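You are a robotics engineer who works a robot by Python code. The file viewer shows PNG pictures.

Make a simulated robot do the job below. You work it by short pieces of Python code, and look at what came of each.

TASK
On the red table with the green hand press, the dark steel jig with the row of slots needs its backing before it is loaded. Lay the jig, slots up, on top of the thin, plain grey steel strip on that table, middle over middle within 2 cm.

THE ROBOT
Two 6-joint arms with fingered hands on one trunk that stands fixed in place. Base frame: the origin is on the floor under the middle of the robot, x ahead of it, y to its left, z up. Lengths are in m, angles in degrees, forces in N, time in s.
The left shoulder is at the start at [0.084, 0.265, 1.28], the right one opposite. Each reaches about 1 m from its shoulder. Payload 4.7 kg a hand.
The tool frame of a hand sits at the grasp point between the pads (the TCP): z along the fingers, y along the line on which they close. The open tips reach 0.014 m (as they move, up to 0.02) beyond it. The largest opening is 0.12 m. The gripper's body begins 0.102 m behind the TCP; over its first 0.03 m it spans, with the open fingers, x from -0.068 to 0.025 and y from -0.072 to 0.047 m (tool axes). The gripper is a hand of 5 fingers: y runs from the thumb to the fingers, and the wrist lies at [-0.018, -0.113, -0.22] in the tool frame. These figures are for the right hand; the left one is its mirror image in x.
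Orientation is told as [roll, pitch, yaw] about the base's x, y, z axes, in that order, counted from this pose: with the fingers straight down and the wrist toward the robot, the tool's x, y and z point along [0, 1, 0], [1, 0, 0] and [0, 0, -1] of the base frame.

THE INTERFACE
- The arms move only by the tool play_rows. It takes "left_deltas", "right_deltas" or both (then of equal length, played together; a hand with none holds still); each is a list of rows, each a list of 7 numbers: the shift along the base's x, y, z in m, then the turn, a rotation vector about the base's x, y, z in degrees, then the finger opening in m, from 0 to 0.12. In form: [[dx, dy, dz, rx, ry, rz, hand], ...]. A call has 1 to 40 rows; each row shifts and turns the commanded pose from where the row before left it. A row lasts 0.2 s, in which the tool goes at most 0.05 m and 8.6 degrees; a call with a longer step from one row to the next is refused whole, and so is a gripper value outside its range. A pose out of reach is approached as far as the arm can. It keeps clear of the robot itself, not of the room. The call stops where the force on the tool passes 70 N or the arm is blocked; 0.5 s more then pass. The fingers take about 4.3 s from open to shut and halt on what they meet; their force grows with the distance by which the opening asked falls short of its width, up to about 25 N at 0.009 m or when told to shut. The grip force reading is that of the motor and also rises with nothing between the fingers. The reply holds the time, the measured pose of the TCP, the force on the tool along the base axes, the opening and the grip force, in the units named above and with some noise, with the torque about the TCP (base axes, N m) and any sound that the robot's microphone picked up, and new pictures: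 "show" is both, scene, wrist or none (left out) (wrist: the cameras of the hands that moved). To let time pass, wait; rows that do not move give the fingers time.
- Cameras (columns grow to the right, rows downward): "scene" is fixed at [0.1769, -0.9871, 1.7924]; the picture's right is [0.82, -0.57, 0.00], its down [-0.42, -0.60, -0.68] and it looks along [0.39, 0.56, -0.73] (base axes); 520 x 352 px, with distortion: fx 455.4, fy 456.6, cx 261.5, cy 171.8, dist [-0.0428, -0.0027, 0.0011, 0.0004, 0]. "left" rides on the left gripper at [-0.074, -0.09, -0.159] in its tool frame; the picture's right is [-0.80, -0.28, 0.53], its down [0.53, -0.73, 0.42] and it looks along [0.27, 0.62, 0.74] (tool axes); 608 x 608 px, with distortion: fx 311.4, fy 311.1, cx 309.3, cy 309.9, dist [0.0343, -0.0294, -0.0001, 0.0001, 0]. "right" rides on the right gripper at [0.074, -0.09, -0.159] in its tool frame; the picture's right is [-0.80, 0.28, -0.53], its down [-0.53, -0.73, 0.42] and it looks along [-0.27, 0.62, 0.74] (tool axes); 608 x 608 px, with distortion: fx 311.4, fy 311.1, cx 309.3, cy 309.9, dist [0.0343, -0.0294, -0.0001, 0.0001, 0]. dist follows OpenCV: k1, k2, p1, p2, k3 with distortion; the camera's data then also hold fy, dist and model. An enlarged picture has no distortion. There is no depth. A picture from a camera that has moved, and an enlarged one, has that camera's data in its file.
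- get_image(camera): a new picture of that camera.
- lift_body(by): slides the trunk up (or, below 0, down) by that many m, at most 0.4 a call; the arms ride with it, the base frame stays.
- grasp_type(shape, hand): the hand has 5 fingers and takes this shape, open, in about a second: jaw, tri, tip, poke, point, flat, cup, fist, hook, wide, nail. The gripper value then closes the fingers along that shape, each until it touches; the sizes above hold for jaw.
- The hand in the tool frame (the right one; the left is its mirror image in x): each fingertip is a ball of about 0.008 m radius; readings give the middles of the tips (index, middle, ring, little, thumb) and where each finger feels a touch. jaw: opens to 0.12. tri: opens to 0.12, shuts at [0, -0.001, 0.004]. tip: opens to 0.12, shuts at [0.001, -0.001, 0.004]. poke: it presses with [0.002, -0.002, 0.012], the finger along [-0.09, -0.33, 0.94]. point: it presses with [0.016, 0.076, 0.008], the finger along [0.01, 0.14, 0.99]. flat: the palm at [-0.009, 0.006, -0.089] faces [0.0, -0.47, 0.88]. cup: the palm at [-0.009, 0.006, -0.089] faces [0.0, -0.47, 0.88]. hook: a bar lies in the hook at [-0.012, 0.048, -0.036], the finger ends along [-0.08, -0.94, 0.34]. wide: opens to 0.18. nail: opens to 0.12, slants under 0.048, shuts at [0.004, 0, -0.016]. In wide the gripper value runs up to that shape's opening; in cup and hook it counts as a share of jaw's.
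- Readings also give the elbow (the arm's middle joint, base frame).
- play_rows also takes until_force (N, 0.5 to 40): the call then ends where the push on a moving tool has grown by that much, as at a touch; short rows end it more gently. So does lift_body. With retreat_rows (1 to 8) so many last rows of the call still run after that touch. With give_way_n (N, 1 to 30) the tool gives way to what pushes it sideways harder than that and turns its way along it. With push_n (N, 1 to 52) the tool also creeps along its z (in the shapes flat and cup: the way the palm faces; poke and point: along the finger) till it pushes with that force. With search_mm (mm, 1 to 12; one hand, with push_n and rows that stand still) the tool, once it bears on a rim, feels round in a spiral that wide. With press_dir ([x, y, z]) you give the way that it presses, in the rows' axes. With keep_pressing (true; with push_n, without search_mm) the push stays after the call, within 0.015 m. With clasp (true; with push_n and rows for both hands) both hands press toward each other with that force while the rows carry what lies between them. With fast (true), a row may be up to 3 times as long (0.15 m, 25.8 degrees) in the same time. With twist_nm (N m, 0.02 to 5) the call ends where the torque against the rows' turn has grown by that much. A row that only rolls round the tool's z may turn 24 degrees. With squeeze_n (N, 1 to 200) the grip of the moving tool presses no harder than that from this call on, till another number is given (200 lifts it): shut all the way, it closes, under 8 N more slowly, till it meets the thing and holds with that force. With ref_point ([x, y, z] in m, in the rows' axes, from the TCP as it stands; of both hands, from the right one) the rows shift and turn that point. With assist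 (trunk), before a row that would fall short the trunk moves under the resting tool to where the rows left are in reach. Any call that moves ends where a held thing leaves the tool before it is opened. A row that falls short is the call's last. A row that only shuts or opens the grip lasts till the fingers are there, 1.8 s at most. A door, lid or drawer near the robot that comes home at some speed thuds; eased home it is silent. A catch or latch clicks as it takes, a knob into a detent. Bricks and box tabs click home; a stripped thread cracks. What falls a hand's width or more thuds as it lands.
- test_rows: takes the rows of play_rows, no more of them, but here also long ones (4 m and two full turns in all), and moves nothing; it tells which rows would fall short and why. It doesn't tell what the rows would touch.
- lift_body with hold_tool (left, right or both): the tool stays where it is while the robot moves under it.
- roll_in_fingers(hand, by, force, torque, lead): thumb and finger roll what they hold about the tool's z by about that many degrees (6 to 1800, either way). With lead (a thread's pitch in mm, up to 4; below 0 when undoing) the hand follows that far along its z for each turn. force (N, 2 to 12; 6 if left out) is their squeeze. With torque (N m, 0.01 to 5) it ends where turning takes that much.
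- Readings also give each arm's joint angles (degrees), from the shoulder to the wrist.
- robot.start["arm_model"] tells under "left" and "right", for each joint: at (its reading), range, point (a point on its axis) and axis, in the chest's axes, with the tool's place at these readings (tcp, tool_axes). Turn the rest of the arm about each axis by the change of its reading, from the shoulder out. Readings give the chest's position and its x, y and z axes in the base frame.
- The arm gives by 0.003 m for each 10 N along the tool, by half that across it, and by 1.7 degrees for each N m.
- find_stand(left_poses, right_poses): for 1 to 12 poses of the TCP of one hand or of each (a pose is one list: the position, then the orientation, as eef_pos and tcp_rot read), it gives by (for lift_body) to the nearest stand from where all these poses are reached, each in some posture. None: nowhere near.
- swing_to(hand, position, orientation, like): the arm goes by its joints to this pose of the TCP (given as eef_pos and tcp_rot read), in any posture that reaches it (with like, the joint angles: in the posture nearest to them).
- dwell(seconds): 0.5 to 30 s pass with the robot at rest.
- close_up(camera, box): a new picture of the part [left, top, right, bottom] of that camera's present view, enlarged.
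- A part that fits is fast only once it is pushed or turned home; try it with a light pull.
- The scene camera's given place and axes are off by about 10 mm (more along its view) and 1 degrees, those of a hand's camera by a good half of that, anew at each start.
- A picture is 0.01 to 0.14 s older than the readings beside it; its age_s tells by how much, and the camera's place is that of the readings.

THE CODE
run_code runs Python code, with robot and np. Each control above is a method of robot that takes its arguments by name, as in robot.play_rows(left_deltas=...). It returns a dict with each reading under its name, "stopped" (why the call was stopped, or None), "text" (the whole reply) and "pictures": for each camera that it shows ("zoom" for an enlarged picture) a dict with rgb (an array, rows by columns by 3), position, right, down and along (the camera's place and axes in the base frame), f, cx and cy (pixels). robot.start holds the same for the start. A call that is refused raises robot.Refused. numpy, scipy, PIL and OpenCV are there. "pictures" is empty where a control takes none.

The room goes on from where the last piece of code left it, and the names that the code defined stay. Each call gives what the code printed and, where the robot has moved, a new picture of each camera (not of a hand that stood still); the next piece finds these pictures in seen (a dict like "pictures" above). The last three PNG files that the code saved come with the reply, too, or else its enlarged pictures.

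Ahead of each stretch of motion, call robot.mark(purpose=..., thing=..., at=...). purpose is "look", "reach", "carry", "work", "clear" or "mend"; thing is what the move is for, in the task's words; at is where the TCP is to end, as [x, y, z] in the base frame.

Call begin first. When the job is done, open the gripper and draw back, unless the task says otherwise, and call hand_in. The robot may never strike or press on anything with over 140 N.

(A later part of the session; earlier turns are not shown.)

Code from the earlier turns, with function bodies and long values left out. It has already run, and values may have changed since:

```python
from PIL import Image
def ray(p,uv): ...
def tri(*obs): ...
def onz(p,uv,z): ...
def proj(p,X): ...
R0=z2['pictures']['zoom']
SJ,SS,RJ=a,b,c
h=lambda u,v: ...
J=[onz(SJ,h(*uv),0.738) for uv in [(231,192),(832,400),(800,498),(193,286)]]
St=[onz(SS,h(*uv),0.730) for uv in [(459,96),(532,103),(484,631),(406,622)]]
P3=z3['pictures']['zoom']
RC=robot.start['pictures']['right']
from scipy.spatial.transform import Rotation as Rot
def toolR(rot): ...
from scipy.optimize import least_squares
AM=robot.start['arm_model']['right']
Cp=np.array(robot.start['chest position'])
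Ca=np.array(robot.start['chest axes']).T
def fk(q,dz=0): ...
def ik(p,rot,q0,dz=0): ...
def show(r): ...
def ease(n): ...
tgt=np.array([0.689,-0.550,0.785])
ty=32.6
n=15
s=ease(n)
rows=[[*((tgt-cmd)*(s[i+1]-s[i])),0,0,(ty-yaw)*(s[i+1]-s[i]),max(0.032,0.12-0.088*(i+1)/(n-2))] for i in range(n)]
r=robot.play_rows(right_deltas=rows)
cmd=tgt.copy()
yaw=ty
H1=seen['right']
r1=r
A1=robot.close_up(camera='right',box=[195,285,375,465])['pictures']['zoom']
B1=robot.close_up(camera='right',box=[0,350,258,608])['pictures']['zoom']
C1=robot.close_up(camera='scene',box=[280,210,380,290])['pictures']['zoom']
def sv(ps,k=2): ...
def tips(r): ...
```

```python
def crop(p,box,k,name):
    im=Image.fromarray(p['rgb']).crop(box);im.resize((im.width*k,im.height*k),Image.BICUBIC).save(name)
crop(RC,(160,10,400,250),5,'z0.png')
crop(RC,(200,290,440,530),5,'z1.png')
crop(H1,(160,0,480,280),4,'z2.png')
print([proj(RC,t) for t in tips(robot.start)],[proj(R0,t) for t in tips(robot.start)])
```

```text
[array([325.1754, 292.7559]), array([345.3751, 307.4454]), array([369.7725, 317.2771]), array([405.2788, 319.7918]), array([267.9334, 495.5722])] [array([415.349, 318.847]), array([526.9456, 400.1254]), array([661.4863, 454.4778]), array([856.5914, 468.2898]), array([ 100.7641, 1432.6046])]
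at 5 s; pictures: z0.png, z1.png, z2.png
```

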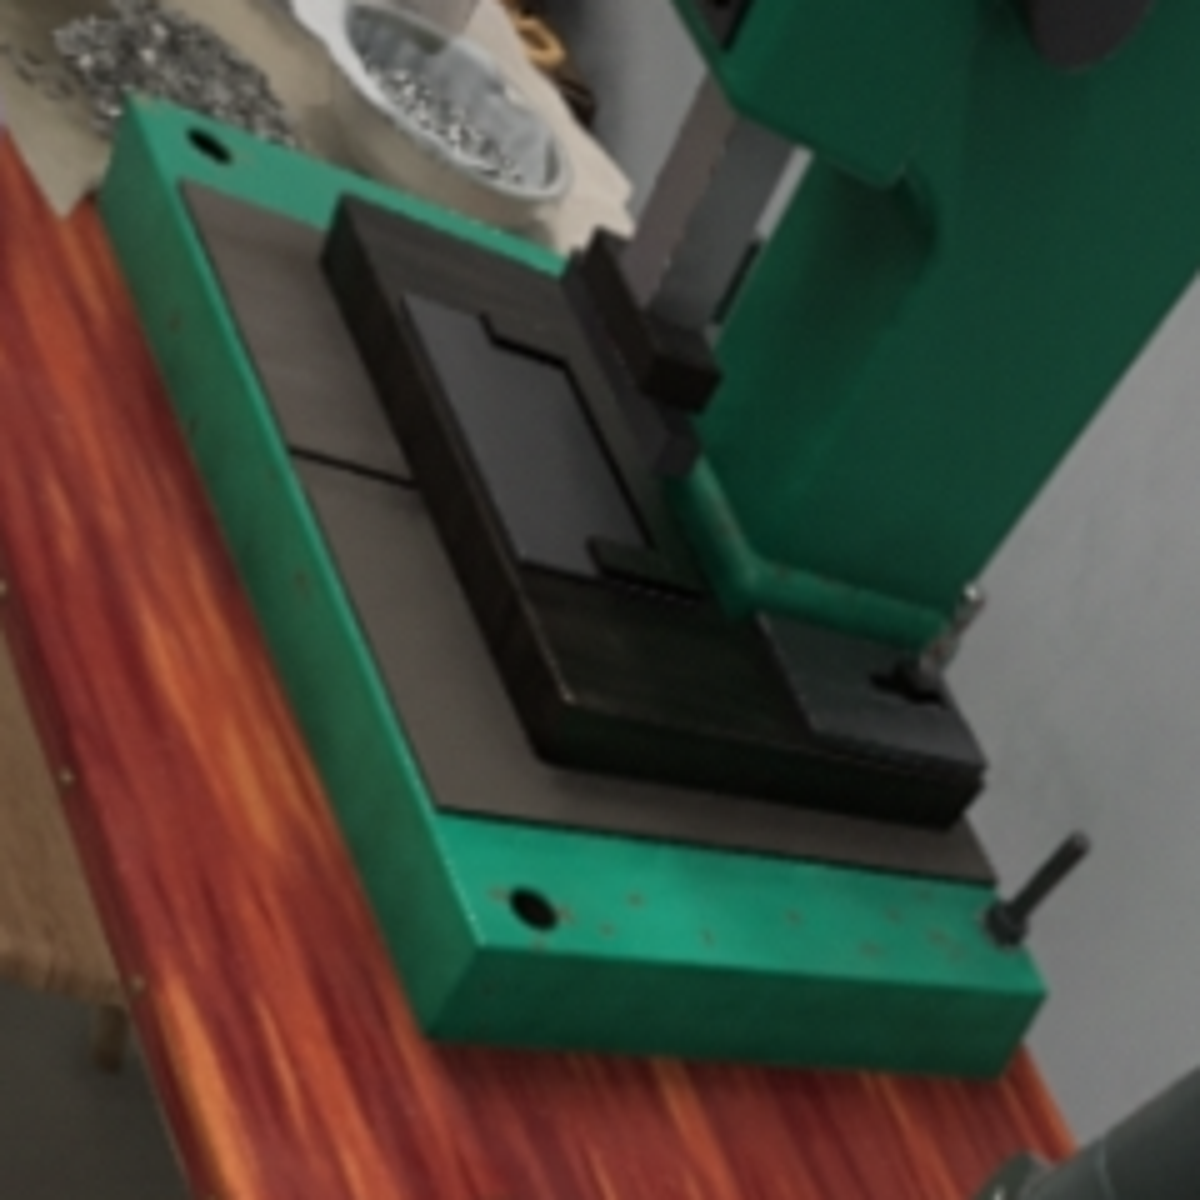

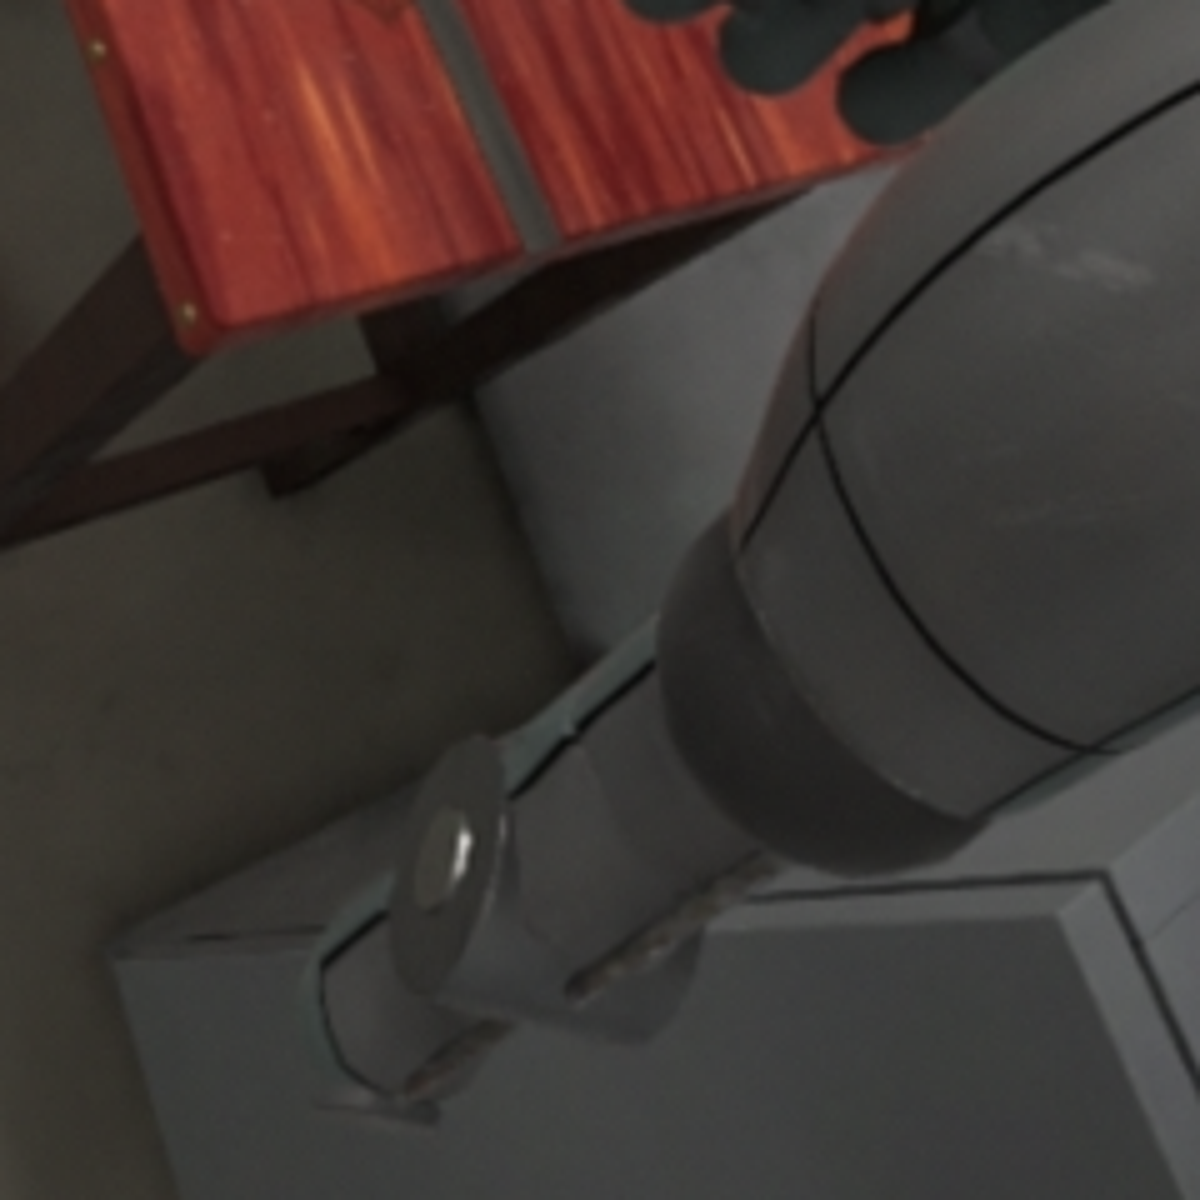

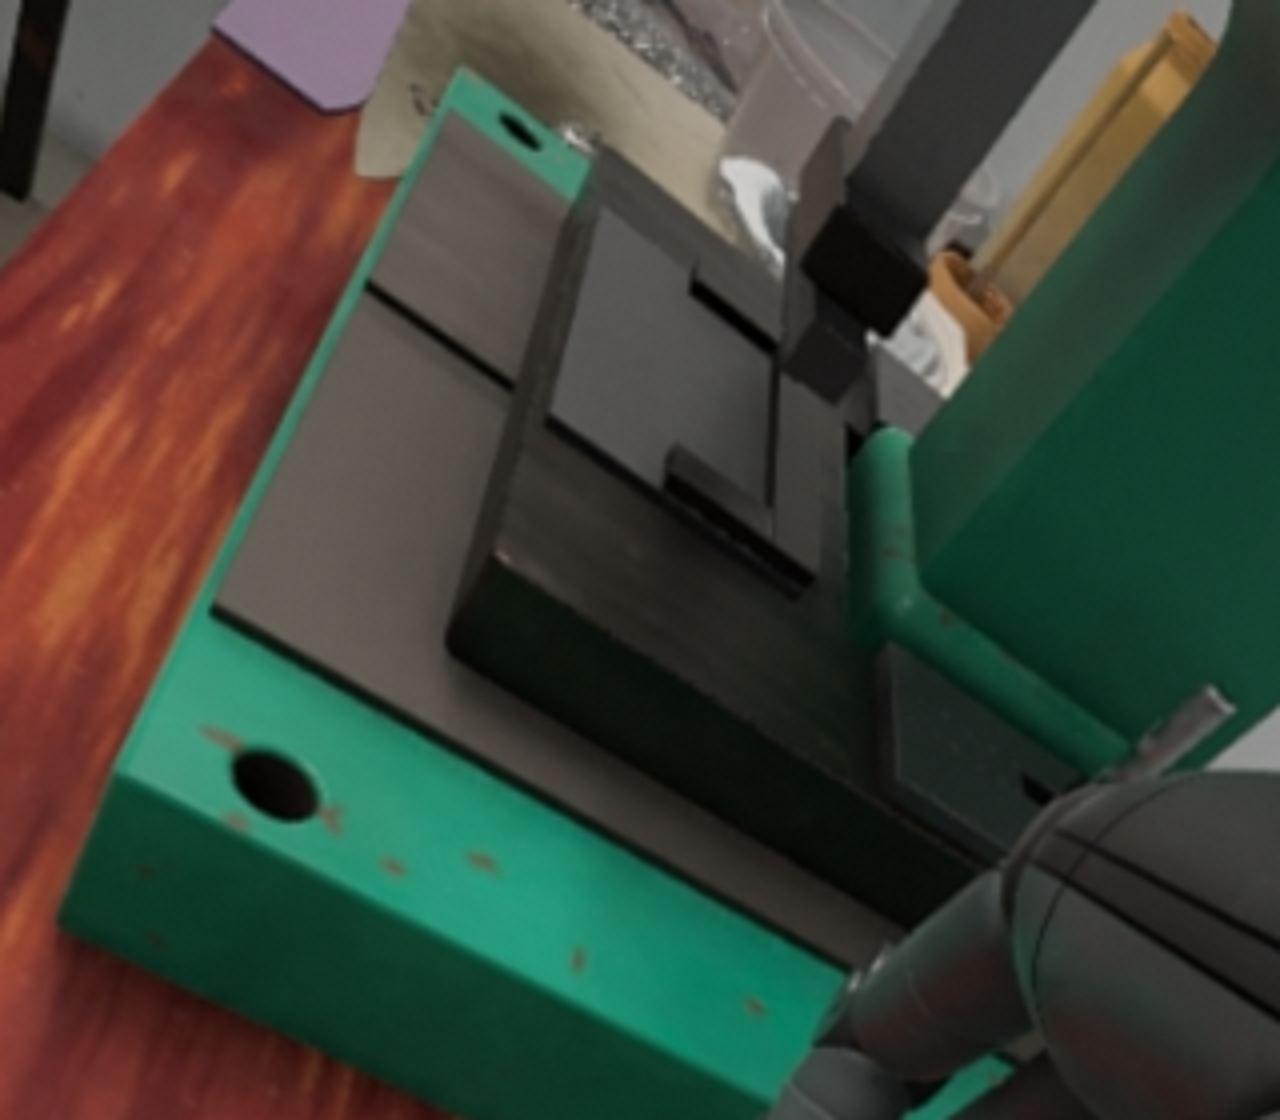

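```python
D1=robot.close_up(camera='scene',box=[280,120,400,225])['pictures']['zoom']
sv([D1,P3],3)
```

```text
at 5 s; pictures: z0.png, z1.png
```

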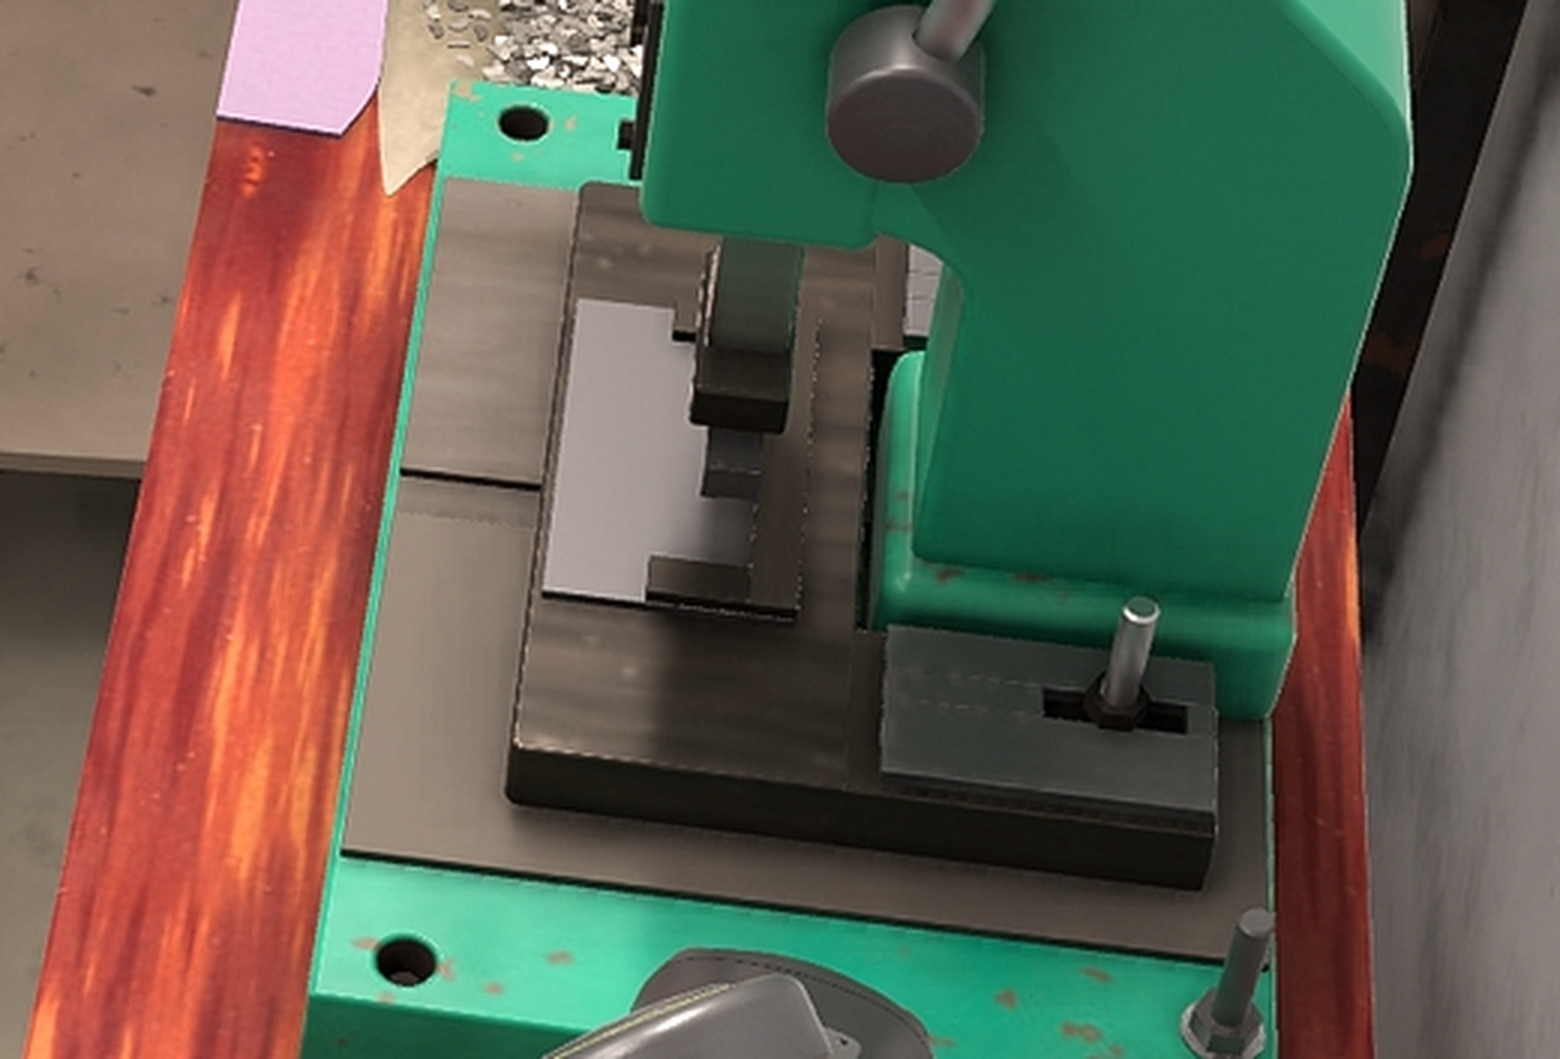

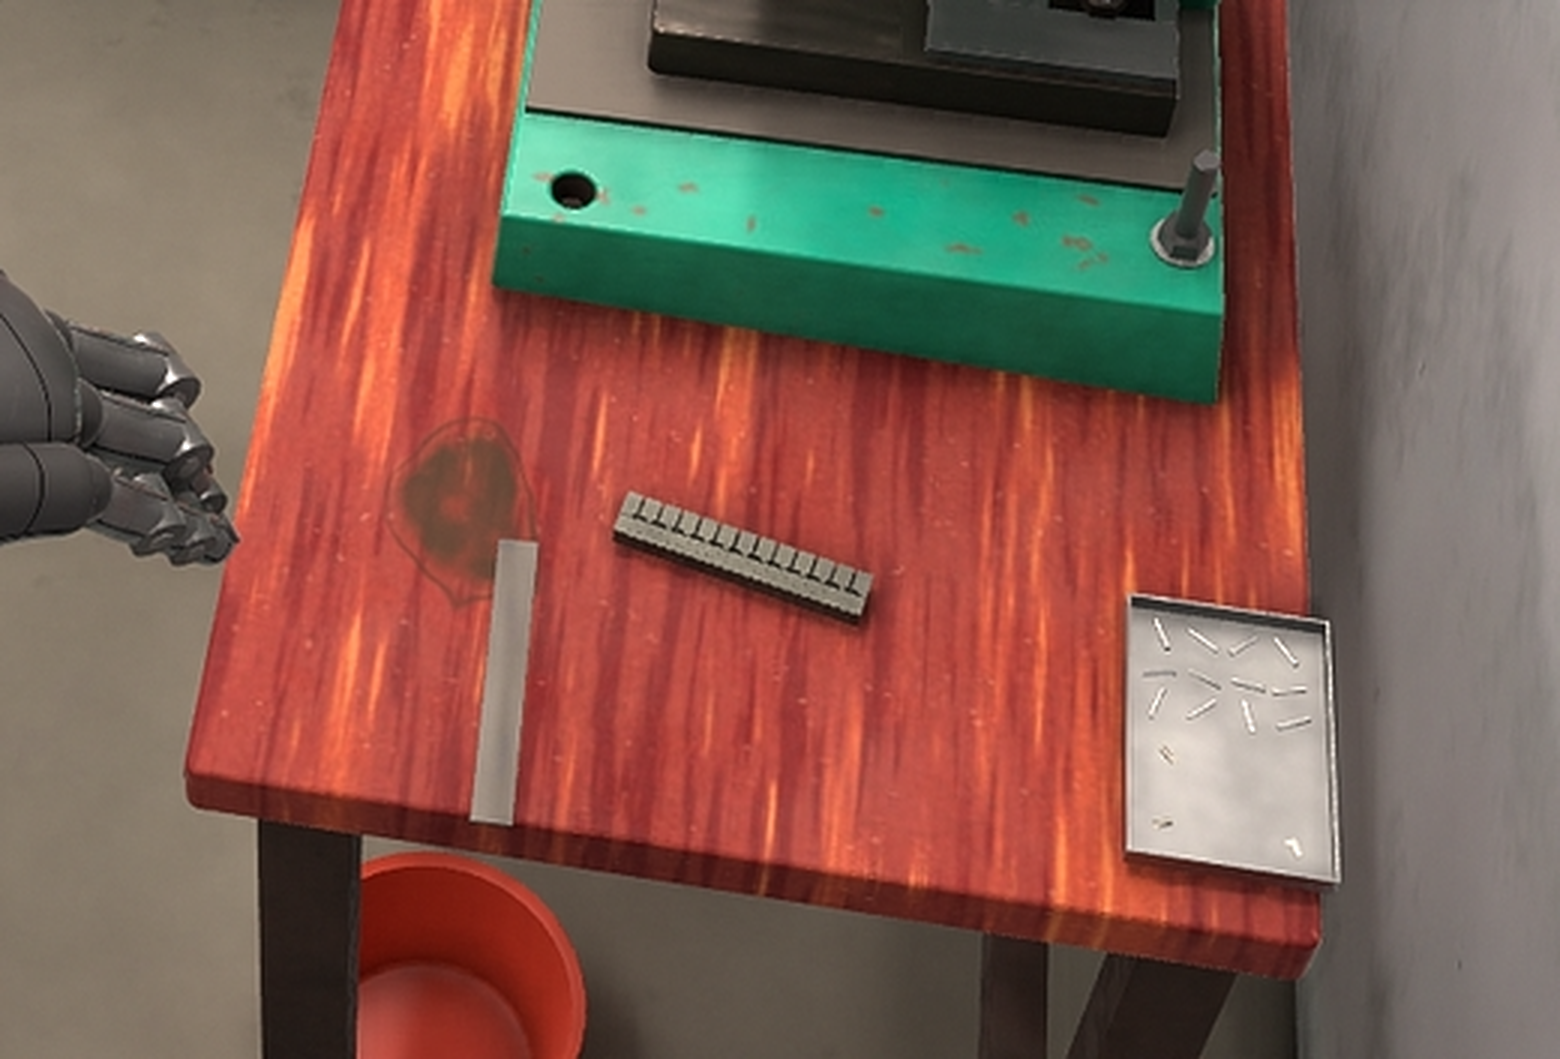

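```python
def k_(k,o=(0,0)): return lambda u,v:((u+.5)/k-.5+o[0],(v+.5)/k-.5+o[1])
t3=k_(3);rc=k_(5,(160,10));h1=k_(4,(160,0))
I=lambda u,v:(u,v)
# observation: (kind, picture, uv, sigma px)
pts={
's0':[('s',SS,h(459,96),1),('h',R0,I(151,228.5),1.2),('h',B1,h(716,70),1)],
's1':[('s',SS,h(532,103),1),('h',R0,I(191.5,223.5),1.2),('h',B1,h(816,93),1)],
's2':[('s',SS,h(484,631),1),('h',R0,I(346,572),1.2),('h',B1,h(490,1094),1)],
's3':[('s',SS,h(406,622),1),('h',R0,I(306,585),1.2),('h',B1,h(331,1101),1)],
'j0':[('s',SJ,h(231,192),1),('h',RJ,h(240,457),1.5),('h',A1,h(187,442),1)],
'j3':[('s',SJ,h(193,286),1),('h',RJ,h(271,639),1.5),('h',A1,h(107,581),1)],
'j3b':[('s',SJ,h(191,316),1),('h',RJ,h(225,688),1.5),('h',A1,h(86,603),1)],
'hole1':[('s',D1,t3(405,962),1),('h',RC,rc(534,908),.4),('h',H1,h1(276,785),.5)],
'hole2':[('s',D1,t3(524,123),1),('h',RC,rc(209,146),.4),('h',H1,h1(520,131),.5)],
'stud':[('s',D1,t3(1141,609),1),('h',RC,rc(974,594),.5),('h',H1,h1(1218,699),.6)],
'stud2':[('s',D1,t3(1257,921),1),('h',RC,rc(1081,840),.5)],
'pl':[('s',D1,t3(542,592),1),('h',RC,rc(521,559),.5),('h',H1,h1(548,414),.6)],
'pl2':[('s',D1,t3(343,850),1),('h',RC,rc(440,805),.5),('h',H1,h1(215,603),.6)],
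'spot':[('s',D1,t3(560,958),1),('h',RC,rc(635,900),.5),('h',H1,h1(483,861),.6)],
'tray':[('s',P3,t3(1126,851),1.5),('h',H1,I(419,565),1)],
'tray2':[('s',P3,t3(1339,882),1.5),('h',H1,I(479,565),1)],
}
T0=tips(robot.start);T1=tips(r1)
known=[(T0[0],'h',R0,I(457,272),6),(T0[1],'h',R0,I(572,352),6),(T1[0],'h',A1,h(990,243),6),(T1[4],'h',A1,h(858,738),7),(T0[4],'h',RC,I(278.5,489),3)]
def cor(p,e):
    M=np.array([p['right'],p['down'],p['along']]).T
    M2=M@Rot.from_rotvec(e[3:6]).as_matrix()
    q=dict(p);q['position']=p['position']+M@e[:3];q['right'],q['down'],q['along']=M2.T;return q
def BA():
    names=list(pts);X0=np.array([tri(*[(o[1],o[2]) for o in pts[n]])[0] for n in names])
    def res(x):
        E={'h':x[:6],'s':x[6:12]};X=x[12:].reshape(-1,3);out=[]
        for n,P in zip(names,X):
            for k,p,uv,sg in pts[n]:
                sg=np.hypot(sg,p['f']*0.0008 if k=='h' else 0)
                out+=list((proj(cor(p,E[k]),P)-uv)/sg)
        for P,k,p,uv,sg in known: out+=list((proj(cor(p,E[k]),P)-uv)/sg)
        out+=list(x[:3]/0.006)+list(x[3:6]/0.01)+list(x[6:9]/0.012)+list(x[9:12]/0.017)
        out+=list((X[:4,2]-X[:4,2].mean())/0.0003)
        return np.array(out)
    s=least_squares(res,np.r_[np.zeros(12),X0.ravel()],x_scale=0.01,loss='soft_l1')
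    print('cost',s.cost,'max',np.abs(s.fun).max(),'\nh',s.x[:3],np.degrees(s.x[3:6]),'\ns',s.x[6:9],np.degrees(s.x[9:12]))
    return s.x[:6],s.x[6:12],dict(zip(names,s.x[12:].reshape(-1,3)))
Eh,Es,X=BA()
for n in X:print(n,X[n])
for P,k,p,uv,sg in known:print(proj(cor(p,Eh),P)-uv)
J=np.array([onz(cor(SJ,Es),h(*uv),z) for uv,z in [((231,192),X['j0'][2]),((832,400),X['j0'][2]),((800,498),X['j3'][2]),((193,286),X['j3'][2])]])
jc=J.mean(0);jd=(J[1]+J[2]-J[0]-J[3])/2
print('jig',jc,np.linalg.norm(jd),np.degrees(np.arctan2(jd[1],jd[0])),np.linalg.norm(J[0]-J[3]))
St=np.array([X[f's{i}'] for i in range(4)]);sc=St.mean(0);sd=(St[2]+St[3]-St[0]-St[1])/2
print('strip',sc,np.linalg.norm(sd),np.degrees(np.arctan2(sd[1],sd[0])),np.linalg.norm(St[0]-St[1]))
print('tip middle',T1[[0,4]].mean(0))
```

```text
cost 5.888157808038253 max 1.4213507861640389 
h [-0.004   0.0046  0.0039] [-0.4643 -0.3669  0.2332] 
s [-0.002  -0.0024 -0.0089] [-0.3309 -0.1658  0.5473]
s0 [ 0.6168 -0.492   0.7225]
s1 [ 0.6271 -0.5015  0.7225]
s2 [ 0.5515 -0.5833  0.7225]
s3 [ 0.5411 -0.5736  0.7224]
j0 [ 0.6643 -0.507   0.7302]
j3 [ 0.65   -0.5159  0.7294]
j3b [ 0.6502 -0.516   0.7212]
hole1 [ 0.7147 -0.408   0.7658]
hole2 [ 0.9657 -0.1565  0.765 ]
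stud [ 0.9165 -0.4749  0.8447]
stud2 [ 0.8834 -0.5587  0.8165]
pl [ 0.8144 -0.3436  0.7991]
pl2 [ 0.7234 -0.3679  0.7693]
spot [ 0.7507 -0.4323  0.7663]
tray [ 0.7107 -0.7125  0.7308]
tray2 [ 0.7614 -0.7611  0.73  ]
[-0.1079 -3.552 ]
[-1.9375 -0.4984]
[2.0244 3.6591]
[-0.148   9.9495]
[-0.2744 -1.814 ]
jig [ 0.6815 -0.5502  0.7298] 0.0916312689761003 -57.905064737714504 0.016893356031300752
strip [ 0.5841 -0.5376  0.7225] 0.11138741745365878 -132.80526213703 0.014039852784448376
tip middle [ 0.6866 -0.5494  0.8015]
at 5 s; pictures: none, as the robot has not moved
```

```python
def go(tgt,ty,n,g,**kw):
    global cmd,yaw
    tgt=np.array(tgt,float);s=ease(n)
    rows=[[*((tgt-cmd)*(s[i+1]-s[i])),0,0,(ty-yaw)*(s[i+1]-s[i]),g] for i in range(n)]
    r=robot.play_rows(right_deltas=rows,**kw);cmd=tgt.copy();yaw=ty;return r
robot.mark(purpose='reach',thing='the dark steel jig with the row of slots',at=[0.6837,-0.5522,0.715])
r=go([0.6837,-0.5522,0.723],32.1,6,0.032);show(r);r2=r
A2=robot.close_up(camera='right',box=[230,270,410,450])['pictures']['zoom'];sv([A2])
print([proj(cor(A2,Eh),t)*2 for t in J],[proj(cor(A2,Eh),t)*2 for t in tips(r)[[0,4]]])
```

```text
stopped None
t 7.2
right_eef_pos [0.682, -0.5523, 0.724]
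right_tcp_rot [0.2, 0.2, 32.0]
right_force [-0.8, 0.7, 0.0]
right_ft_torque [-0.03, 0.05, -0.02]
right_grip_width 0.0318
right_grasp_force 0.0
right_fingertips [[0.002, 0.0248, -0.0151], [-0.0118, -0.0042, -0.0559], [-0.0299, -0.009, -0.0661], [-0.0439, -0.0087, -0.0741], [0.0018, -0.0265, -0.0159]]
right_joint angles [26.8, 39.4, 0.0, 51.7, 67.1, -62.1, -56.8]
[array([226.2202, 267.2114]), array([1029.8869,  765.9983]), array([999.7988, 930.4936]), array([143.2671, 425.286 ])] [array([750.1666, 362.3128]), array([611.735 , 867.9221])]
at 7 s; pictures: scene, right, z0.png
```

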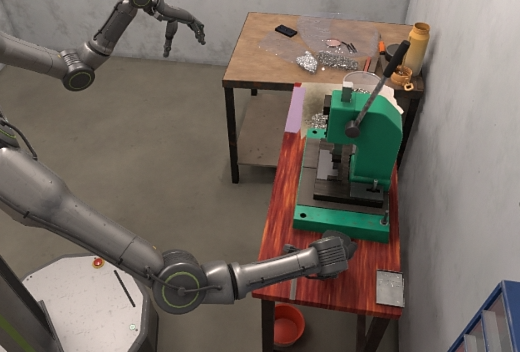

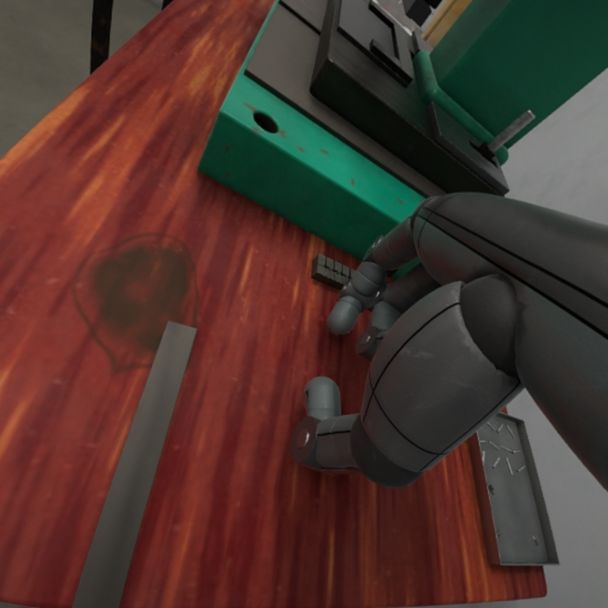

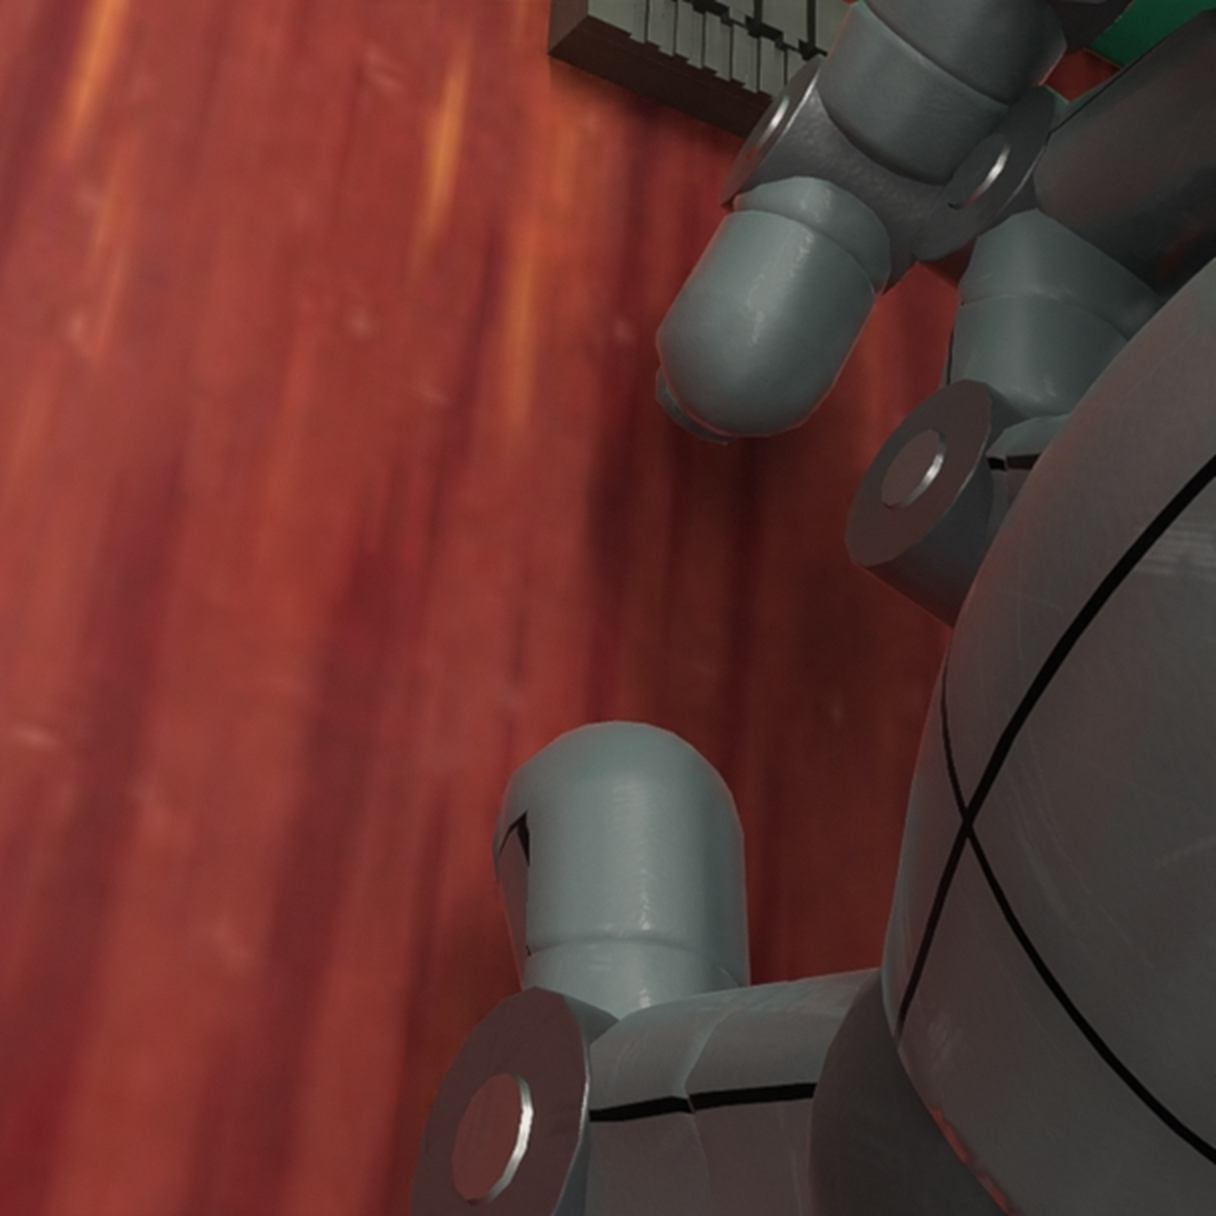

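```python
print(r2['text'])
H2=seen['right']
A3=robot.close_up(camera='right',box=[290,215,410,335])['pictures']['zoom']
C3=robot.close_up(camera='scene',box=[280,215,400,305])['pictures']['zoom']
B3=robot.close_up(camera='right',box=[0,300,308,608])['pictures']['zoom']
sv([A3,C3,B3])
print('strip',[proj(cor(B3,Eh),t)*2 for t in St])
```

```text
t: 7.2
left_eef_pos: [0.7285, 0.2644, 0.9658]
left_tcp_rot: [0.1, 0.1, 0.0]
left_force: [0.1, -0.4, 0.9]
left_ft_torque: [0.02, -0.01, 0.01]
left_grip_width: 0.1194
left_grasp_force: 0.1
left_shape: jaw
left_fingertips: [[-0.0063, 0.0684, 0.0036], [0.0139, 0.0679, 0.0059], [0.0338, 0.0681, 0.0005], [0.0514, 0.0676, -0.0215], [0.0004, -0.0698, 0.0028]]
left_joint angles: [38.0, 15.9, 0.0, 101.0, 12.4, -100.3, 12.8]
left_elbow: [0.3734, 0.3495, 0.9743]
right_eef_pos: [0.682, -0.5523, 0.724]
right_tcp_rot: [0.2, 0.2, 32.0]
right_force: [-0.8, 0.7, 0.0]
right_ft_torque: [-0.03, 0.05, -0.02]
right_grip_width: 0.0318
right_grasp_force: 0.0
right_shape: nail
right_fingertips: [[0.002, 0.0248, -0.0151], [-0.0118, -0.0042, -0.0559], [-0.0299, -0.009, -0.0661], [-0.0439, -0.0087, -0.0741], [0.0018, -0.0265, -0.0159]]
right_joint angles: [26.8, 39.4, 0.0, 51.7, 67.1, -62.1, -56.8]
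right_elbow: [0.2858, -0.5209, 1.0013]
right joints allow a turn about the tool's z of: [160.0, -20.0]
trunk travel left (down, up): [-0.752, 0.188]
chest position: [0.005, -0.0016, 1.2749]
chest axes: [[1.0, 0.0, -0.0045], [0.0, 1.0, 0.0012], [0.0045, -0.0012, 1.0]]
strip [array([703.5358,  88.1415]), array([807.4089, 117.3707]), array([ 499.9394, 1213.0918]), array([ 314.7347, 1229.4767])]
at 7 s; pictures: z0.png, z1.png, z2.png
```

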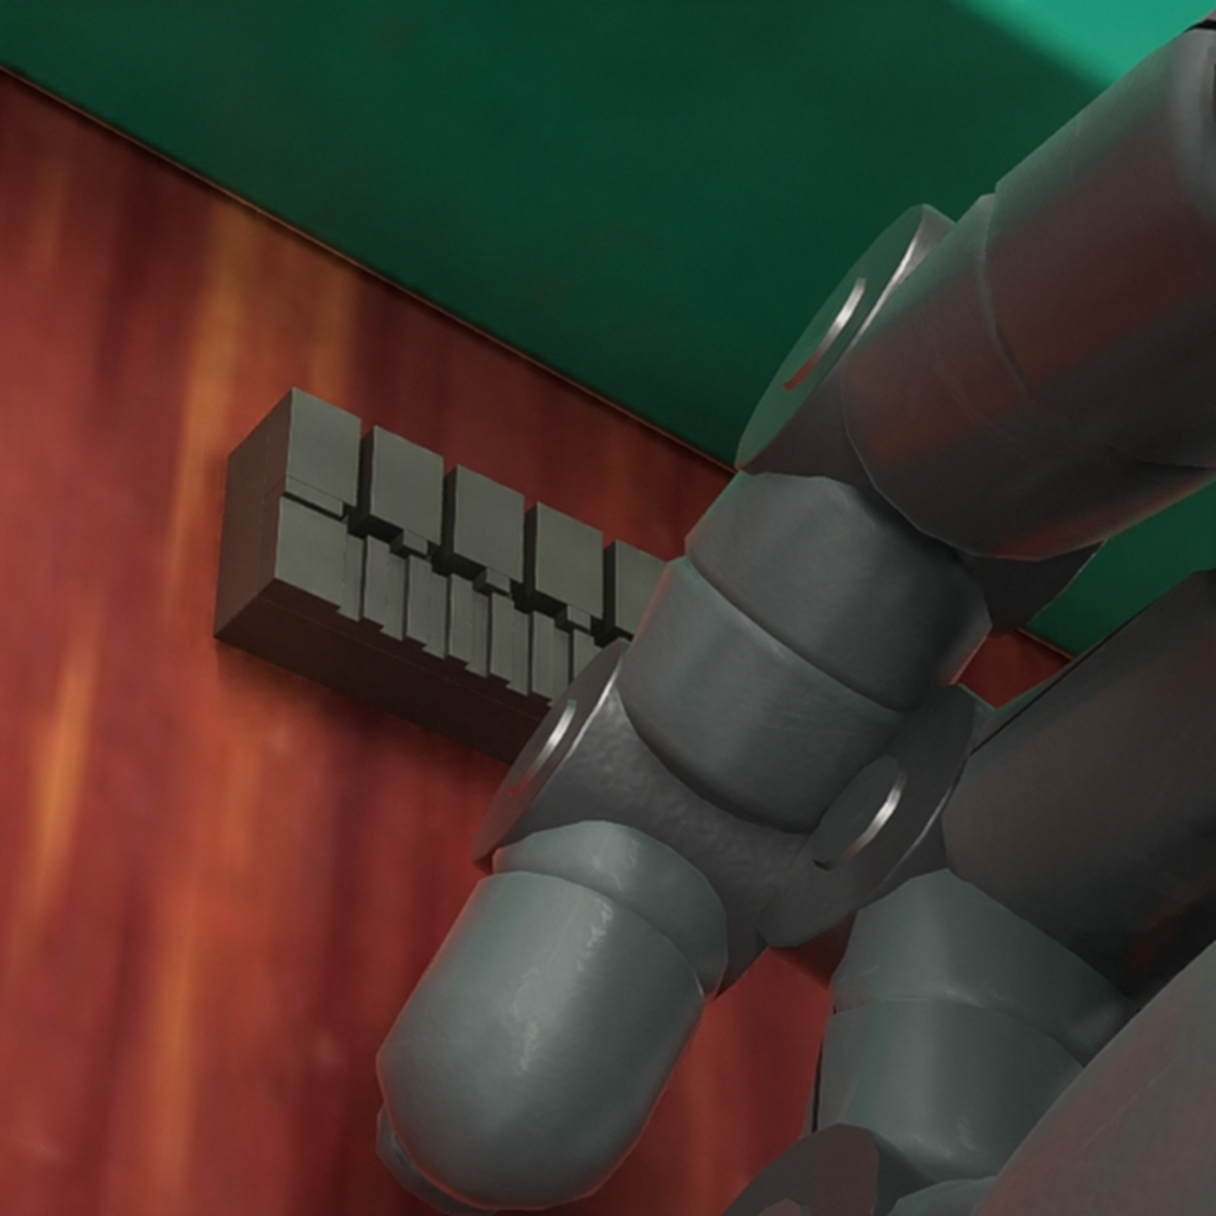

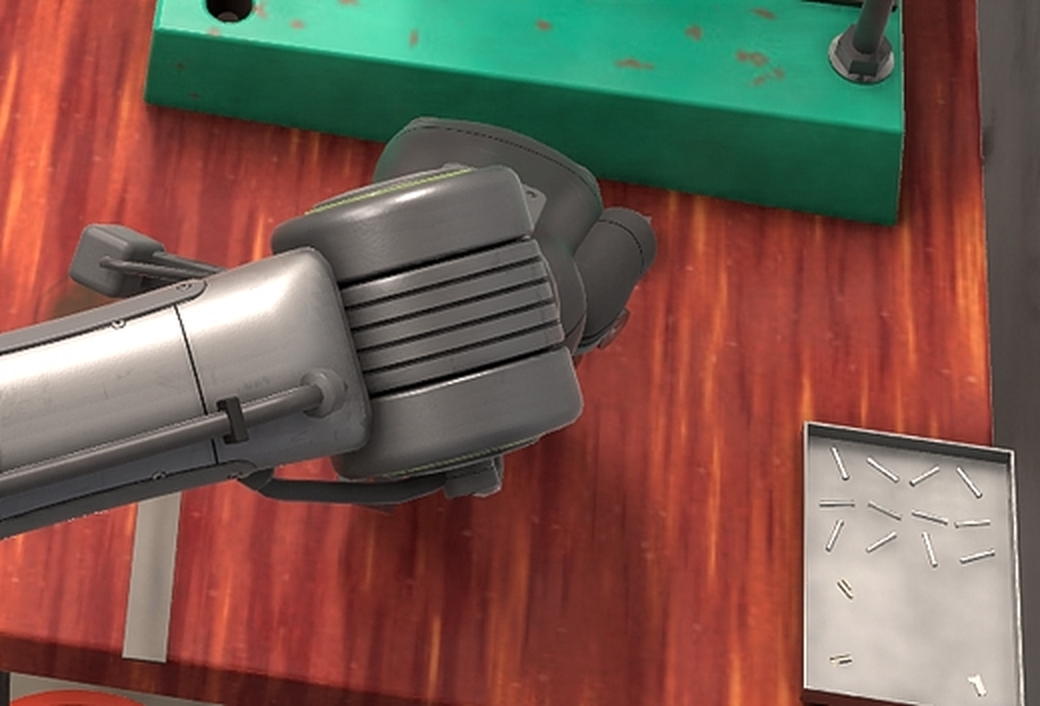

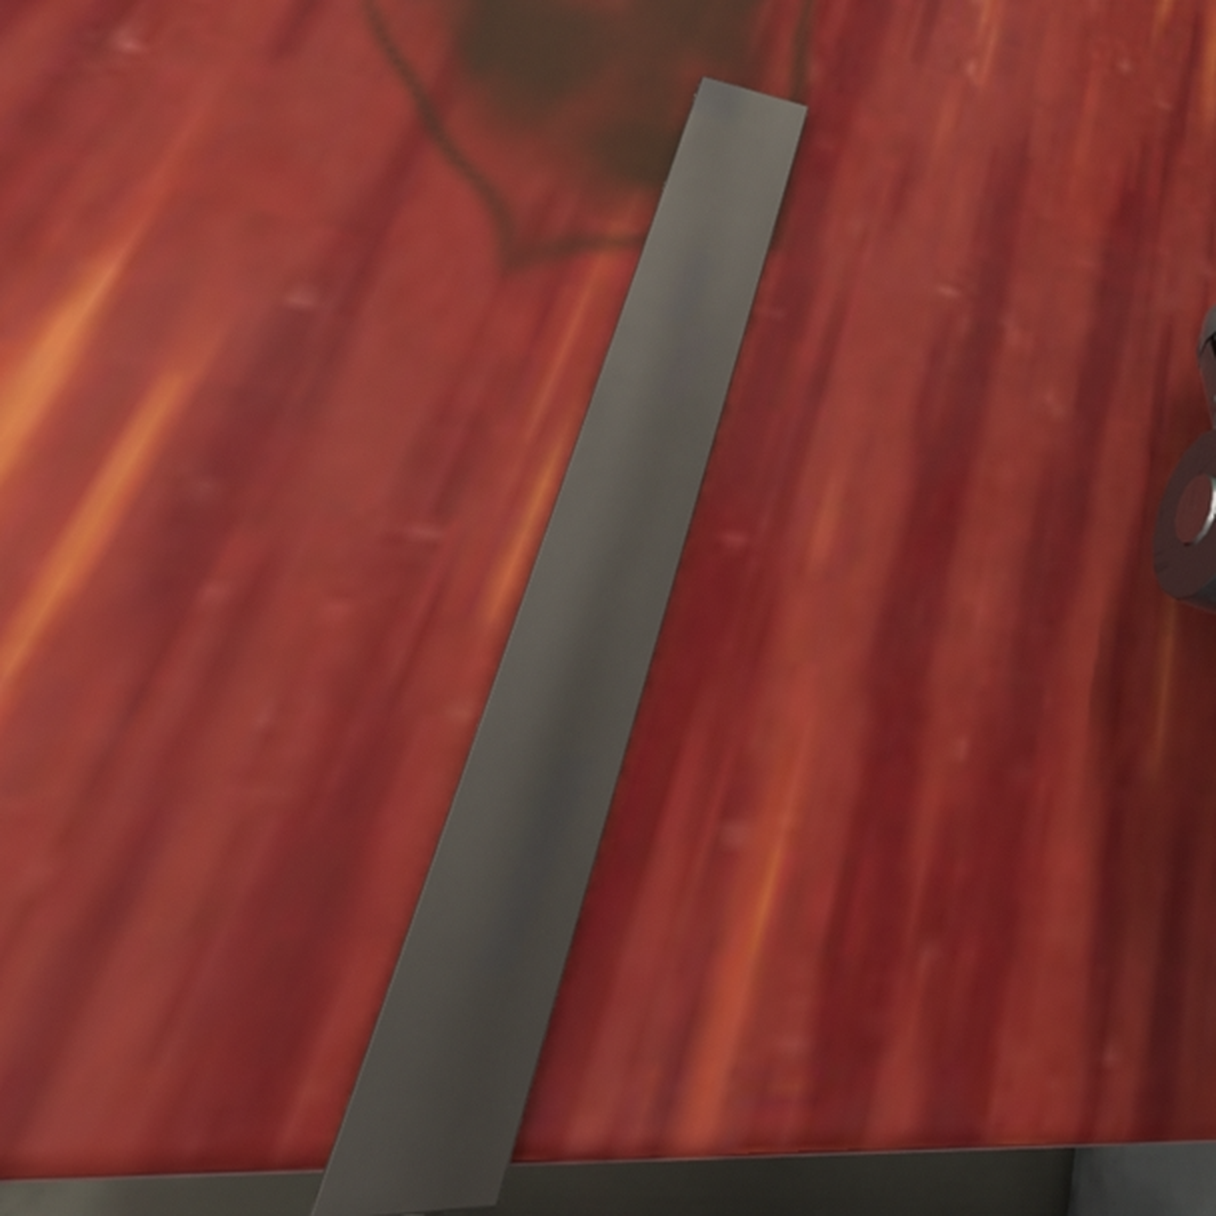

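```python
pts['s0'].append(('h',B3,h(704,77),1));pts['s1'].append(('h',B3,h(807,106),1));pts['s2'].append(('h',B3,h(497,1204),1))
pts['hole1'].append(('h',H2,I(265.5,121.5),1));pts['tray'].append(('h',H2,I(499,564),1));pts['tray2'].append(('h',H2,I(559.5,563.5),1))
Eh,Es,X=BA()
St=np.array([X[f's{i}'] for i in range(4)]);sc=St.mean(0);sd=(St[2]+St[3]-St[0]-St[1])/2
print('strip',sc,np.linalg.norm(sd),np.degrees(np.arctan2(sd[1],sd[0])))
for n in ['j0','j3','j3b','hole1']:print(n,X[n])
c3=cor(A3,Eh);zt=X['j3b'][2]
far=np.array([onz(c3,h(*uv),X['j0'][2]) for uv in [(294,387),(374,425),(457,464),(538,501),(617,539)]])
near=onz(c3,h(275,577),X['j3'][2]);nb=[onz(c3,h(*uv),zt) for uv in [(215,637),(513,763)]]
print(far,near,nb)
ang=lambda d:np.degrees(np.arctan2(d[1],d[0]))
print(ang(far[-1]-far[0]),ang(nb[1]-nb[0]),ang(far[0]-near)-90,np.linalg.norm(far[0]-near))
pb=np.array([onz(c3,h(*uv),zt) for uv in [(0,68),(735,472),(1070,658)]]);print(pb,ang(pb[2]-pb[0]))
u=far[-1]-far[0];u/=np.linalg.norm(u)
jc2=(far[0]+near)/2+u*0.0458;print('new middle',jc2,jc2-jc)
e=pb[2]-pb[0];e/=np.linalg.norm(e);nrm=np.array([-e[1],e[0],0]);print('to press',(pb[0]-jc2)@nrm)
```

```text
cost 19.33877411240818 max 3.555606070405594 
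h [-0.0034  0.0052  0.0048] [-0.3427 -0.4841  0.507 ] 
s [-0.0012  0.0022 -0.0076] [-0.0978 -0.1526  0.7047]
strip [ 0.5848 -0.5369  0.7222] 0.1114332188113088 -132.93064195023305
j0 [ 0.6647 -0.5068  0.7303]
j3 [ 0.6504 -0.5156  0.7295]
j3b [ 0.6506 -0.5157  0.7214]
hole1 [ 0.7148 -0.4082  0.7671]
[[ 0.7308 -0.4863  0.7303]
 [ 0.7357 -0.4911  0.7303]
 [ 0.741  -0.4961  0.7303]
 [ 0.7463 -0.501   0.7303]
 [ 0.7515 -0.5061  0.7303]] [ 0.7193 -0.4985  0.7295] [array([ 0.7194, -0.4985,  0.7214]), array([ 0.7381, -0.5162,  0.7214])]
-43.668889031961044 -43.36633498828595 -43.41285480038248 0.016741552183611428
[[ 0.7332 -0.4517  0.7214]
 [ 0.7806 -0.5029  0.7214]
 [ 0.8057 -0.5303  0.7214]] -47.3325763857827
new middle [ 0.7582 -0.524   0.7299] [0.0767 0.0262 0.0002]
to press 0.030687584433741498
at 7 s; pictures: none, as the robot has not moved
```

```python
L1=robot.close_up(camera='scene',box=[140,0,230,65])['pictures']['zoom']
L2=robot.close_up(camera='left',box=[200,205,320,325])['pictures']['zoom']
sv([L1,L2])
Rt=toolR(r2['right_tcp_rot']);Pt=np.array(r2['right_eef_pos'])
def intool(p,uv,x,Rt,Pt):
    o,d=ray(cor(p,Eh),uv);o=Rt.T@(o-Pt);d=Rt.T@d;return o+d*(x-o[0])/d[0]
for x in [0.002,0.005]:print('DIP nail',intool(A3,h(709,776),x,Rt,Pt))
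Rs=toolR(robot.start['right_tcp_rot']);Ps=np.array(robot.start['right_eef_pos'])
for x in [0.015,0.018,0.02]:print('open DIP side',intool(R0,(470,192),x,Rs,Ps),'PIP side',intool(R0,(587,102),x,Rs,Ps))
q=np.array(r2['right_joint angles'])
for p,y in [([0.7246,-0.559,0.76],46),([0.7246,-0.559,0.735],46),([0.758,-0.524,0.735],-43.5),([0.585,-0.537,0.735],47)]:
    qq,c=ik(np.array(p),[0,0,y],q);print(p,y,qq.round(1),round(c,6))
print(robot.test_rows(right_deltas=[[0,0,0.04,0,0,0,0.03],[0.041,-0.007,0,0,0,14,0.12],[0,0,-0.03,0,0,0,0.12]])['text'])
```

```text
DIP nail [ 0.002   0.0441 -0.0281]
DIP nail [ 0.005   0.0383 -0.0334]
open DIP side [ 0.015   0.0646 -0.0112] PIP side [ 0.015   0.0606 -0.0358]
open DIP side [ 0.018   0.0562 -0.0186] PIP side [ 0.018   0.0524 -0.0419]
open DIP side [ 0.02    0.0506 -0.0236] PIP side [ 0.02   0.047 -0.046]
[0.7246, -0.559, 0.76] 46 [ 45.6  39.5  -0.   19.8  71.1 -68.9 -85.6] 0.0
[0.7246, -0.559, 0.735] 46 [ 48.6  38.2   0.    9.8  72.5 -64.7 -92.9] 0.000305
[0.758, -0.524, 0.735] -43.5 [ 32.5  25.4   0.   58.3  -1.2 -64.5  45. ] 0.0
[0.585, -0.537, 0.735] 47 [ 14.4  43.7  -0.   69.6  75.1 -69.8 -63. ] 0.0
right hand would fall short: row 3 (row 3: the arm is stretched; short by 0.014 m and 0.0 degrees; the last pose is in reach with the trunk moved by -0.05 m; with assist the robot looks for a place from which the rows are in reach)
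right fingertips at the last pose, as now bent (base frame): [[0.739, -0.54, 0.749], [0.728, -0.57, 0.79], [0.738, -0.587, 0.8], [0.748, -0.596, 0.808], [0.703, -0.577, 0.75]]
at 7 s; pictures: scene, z0.png, z1.png
```

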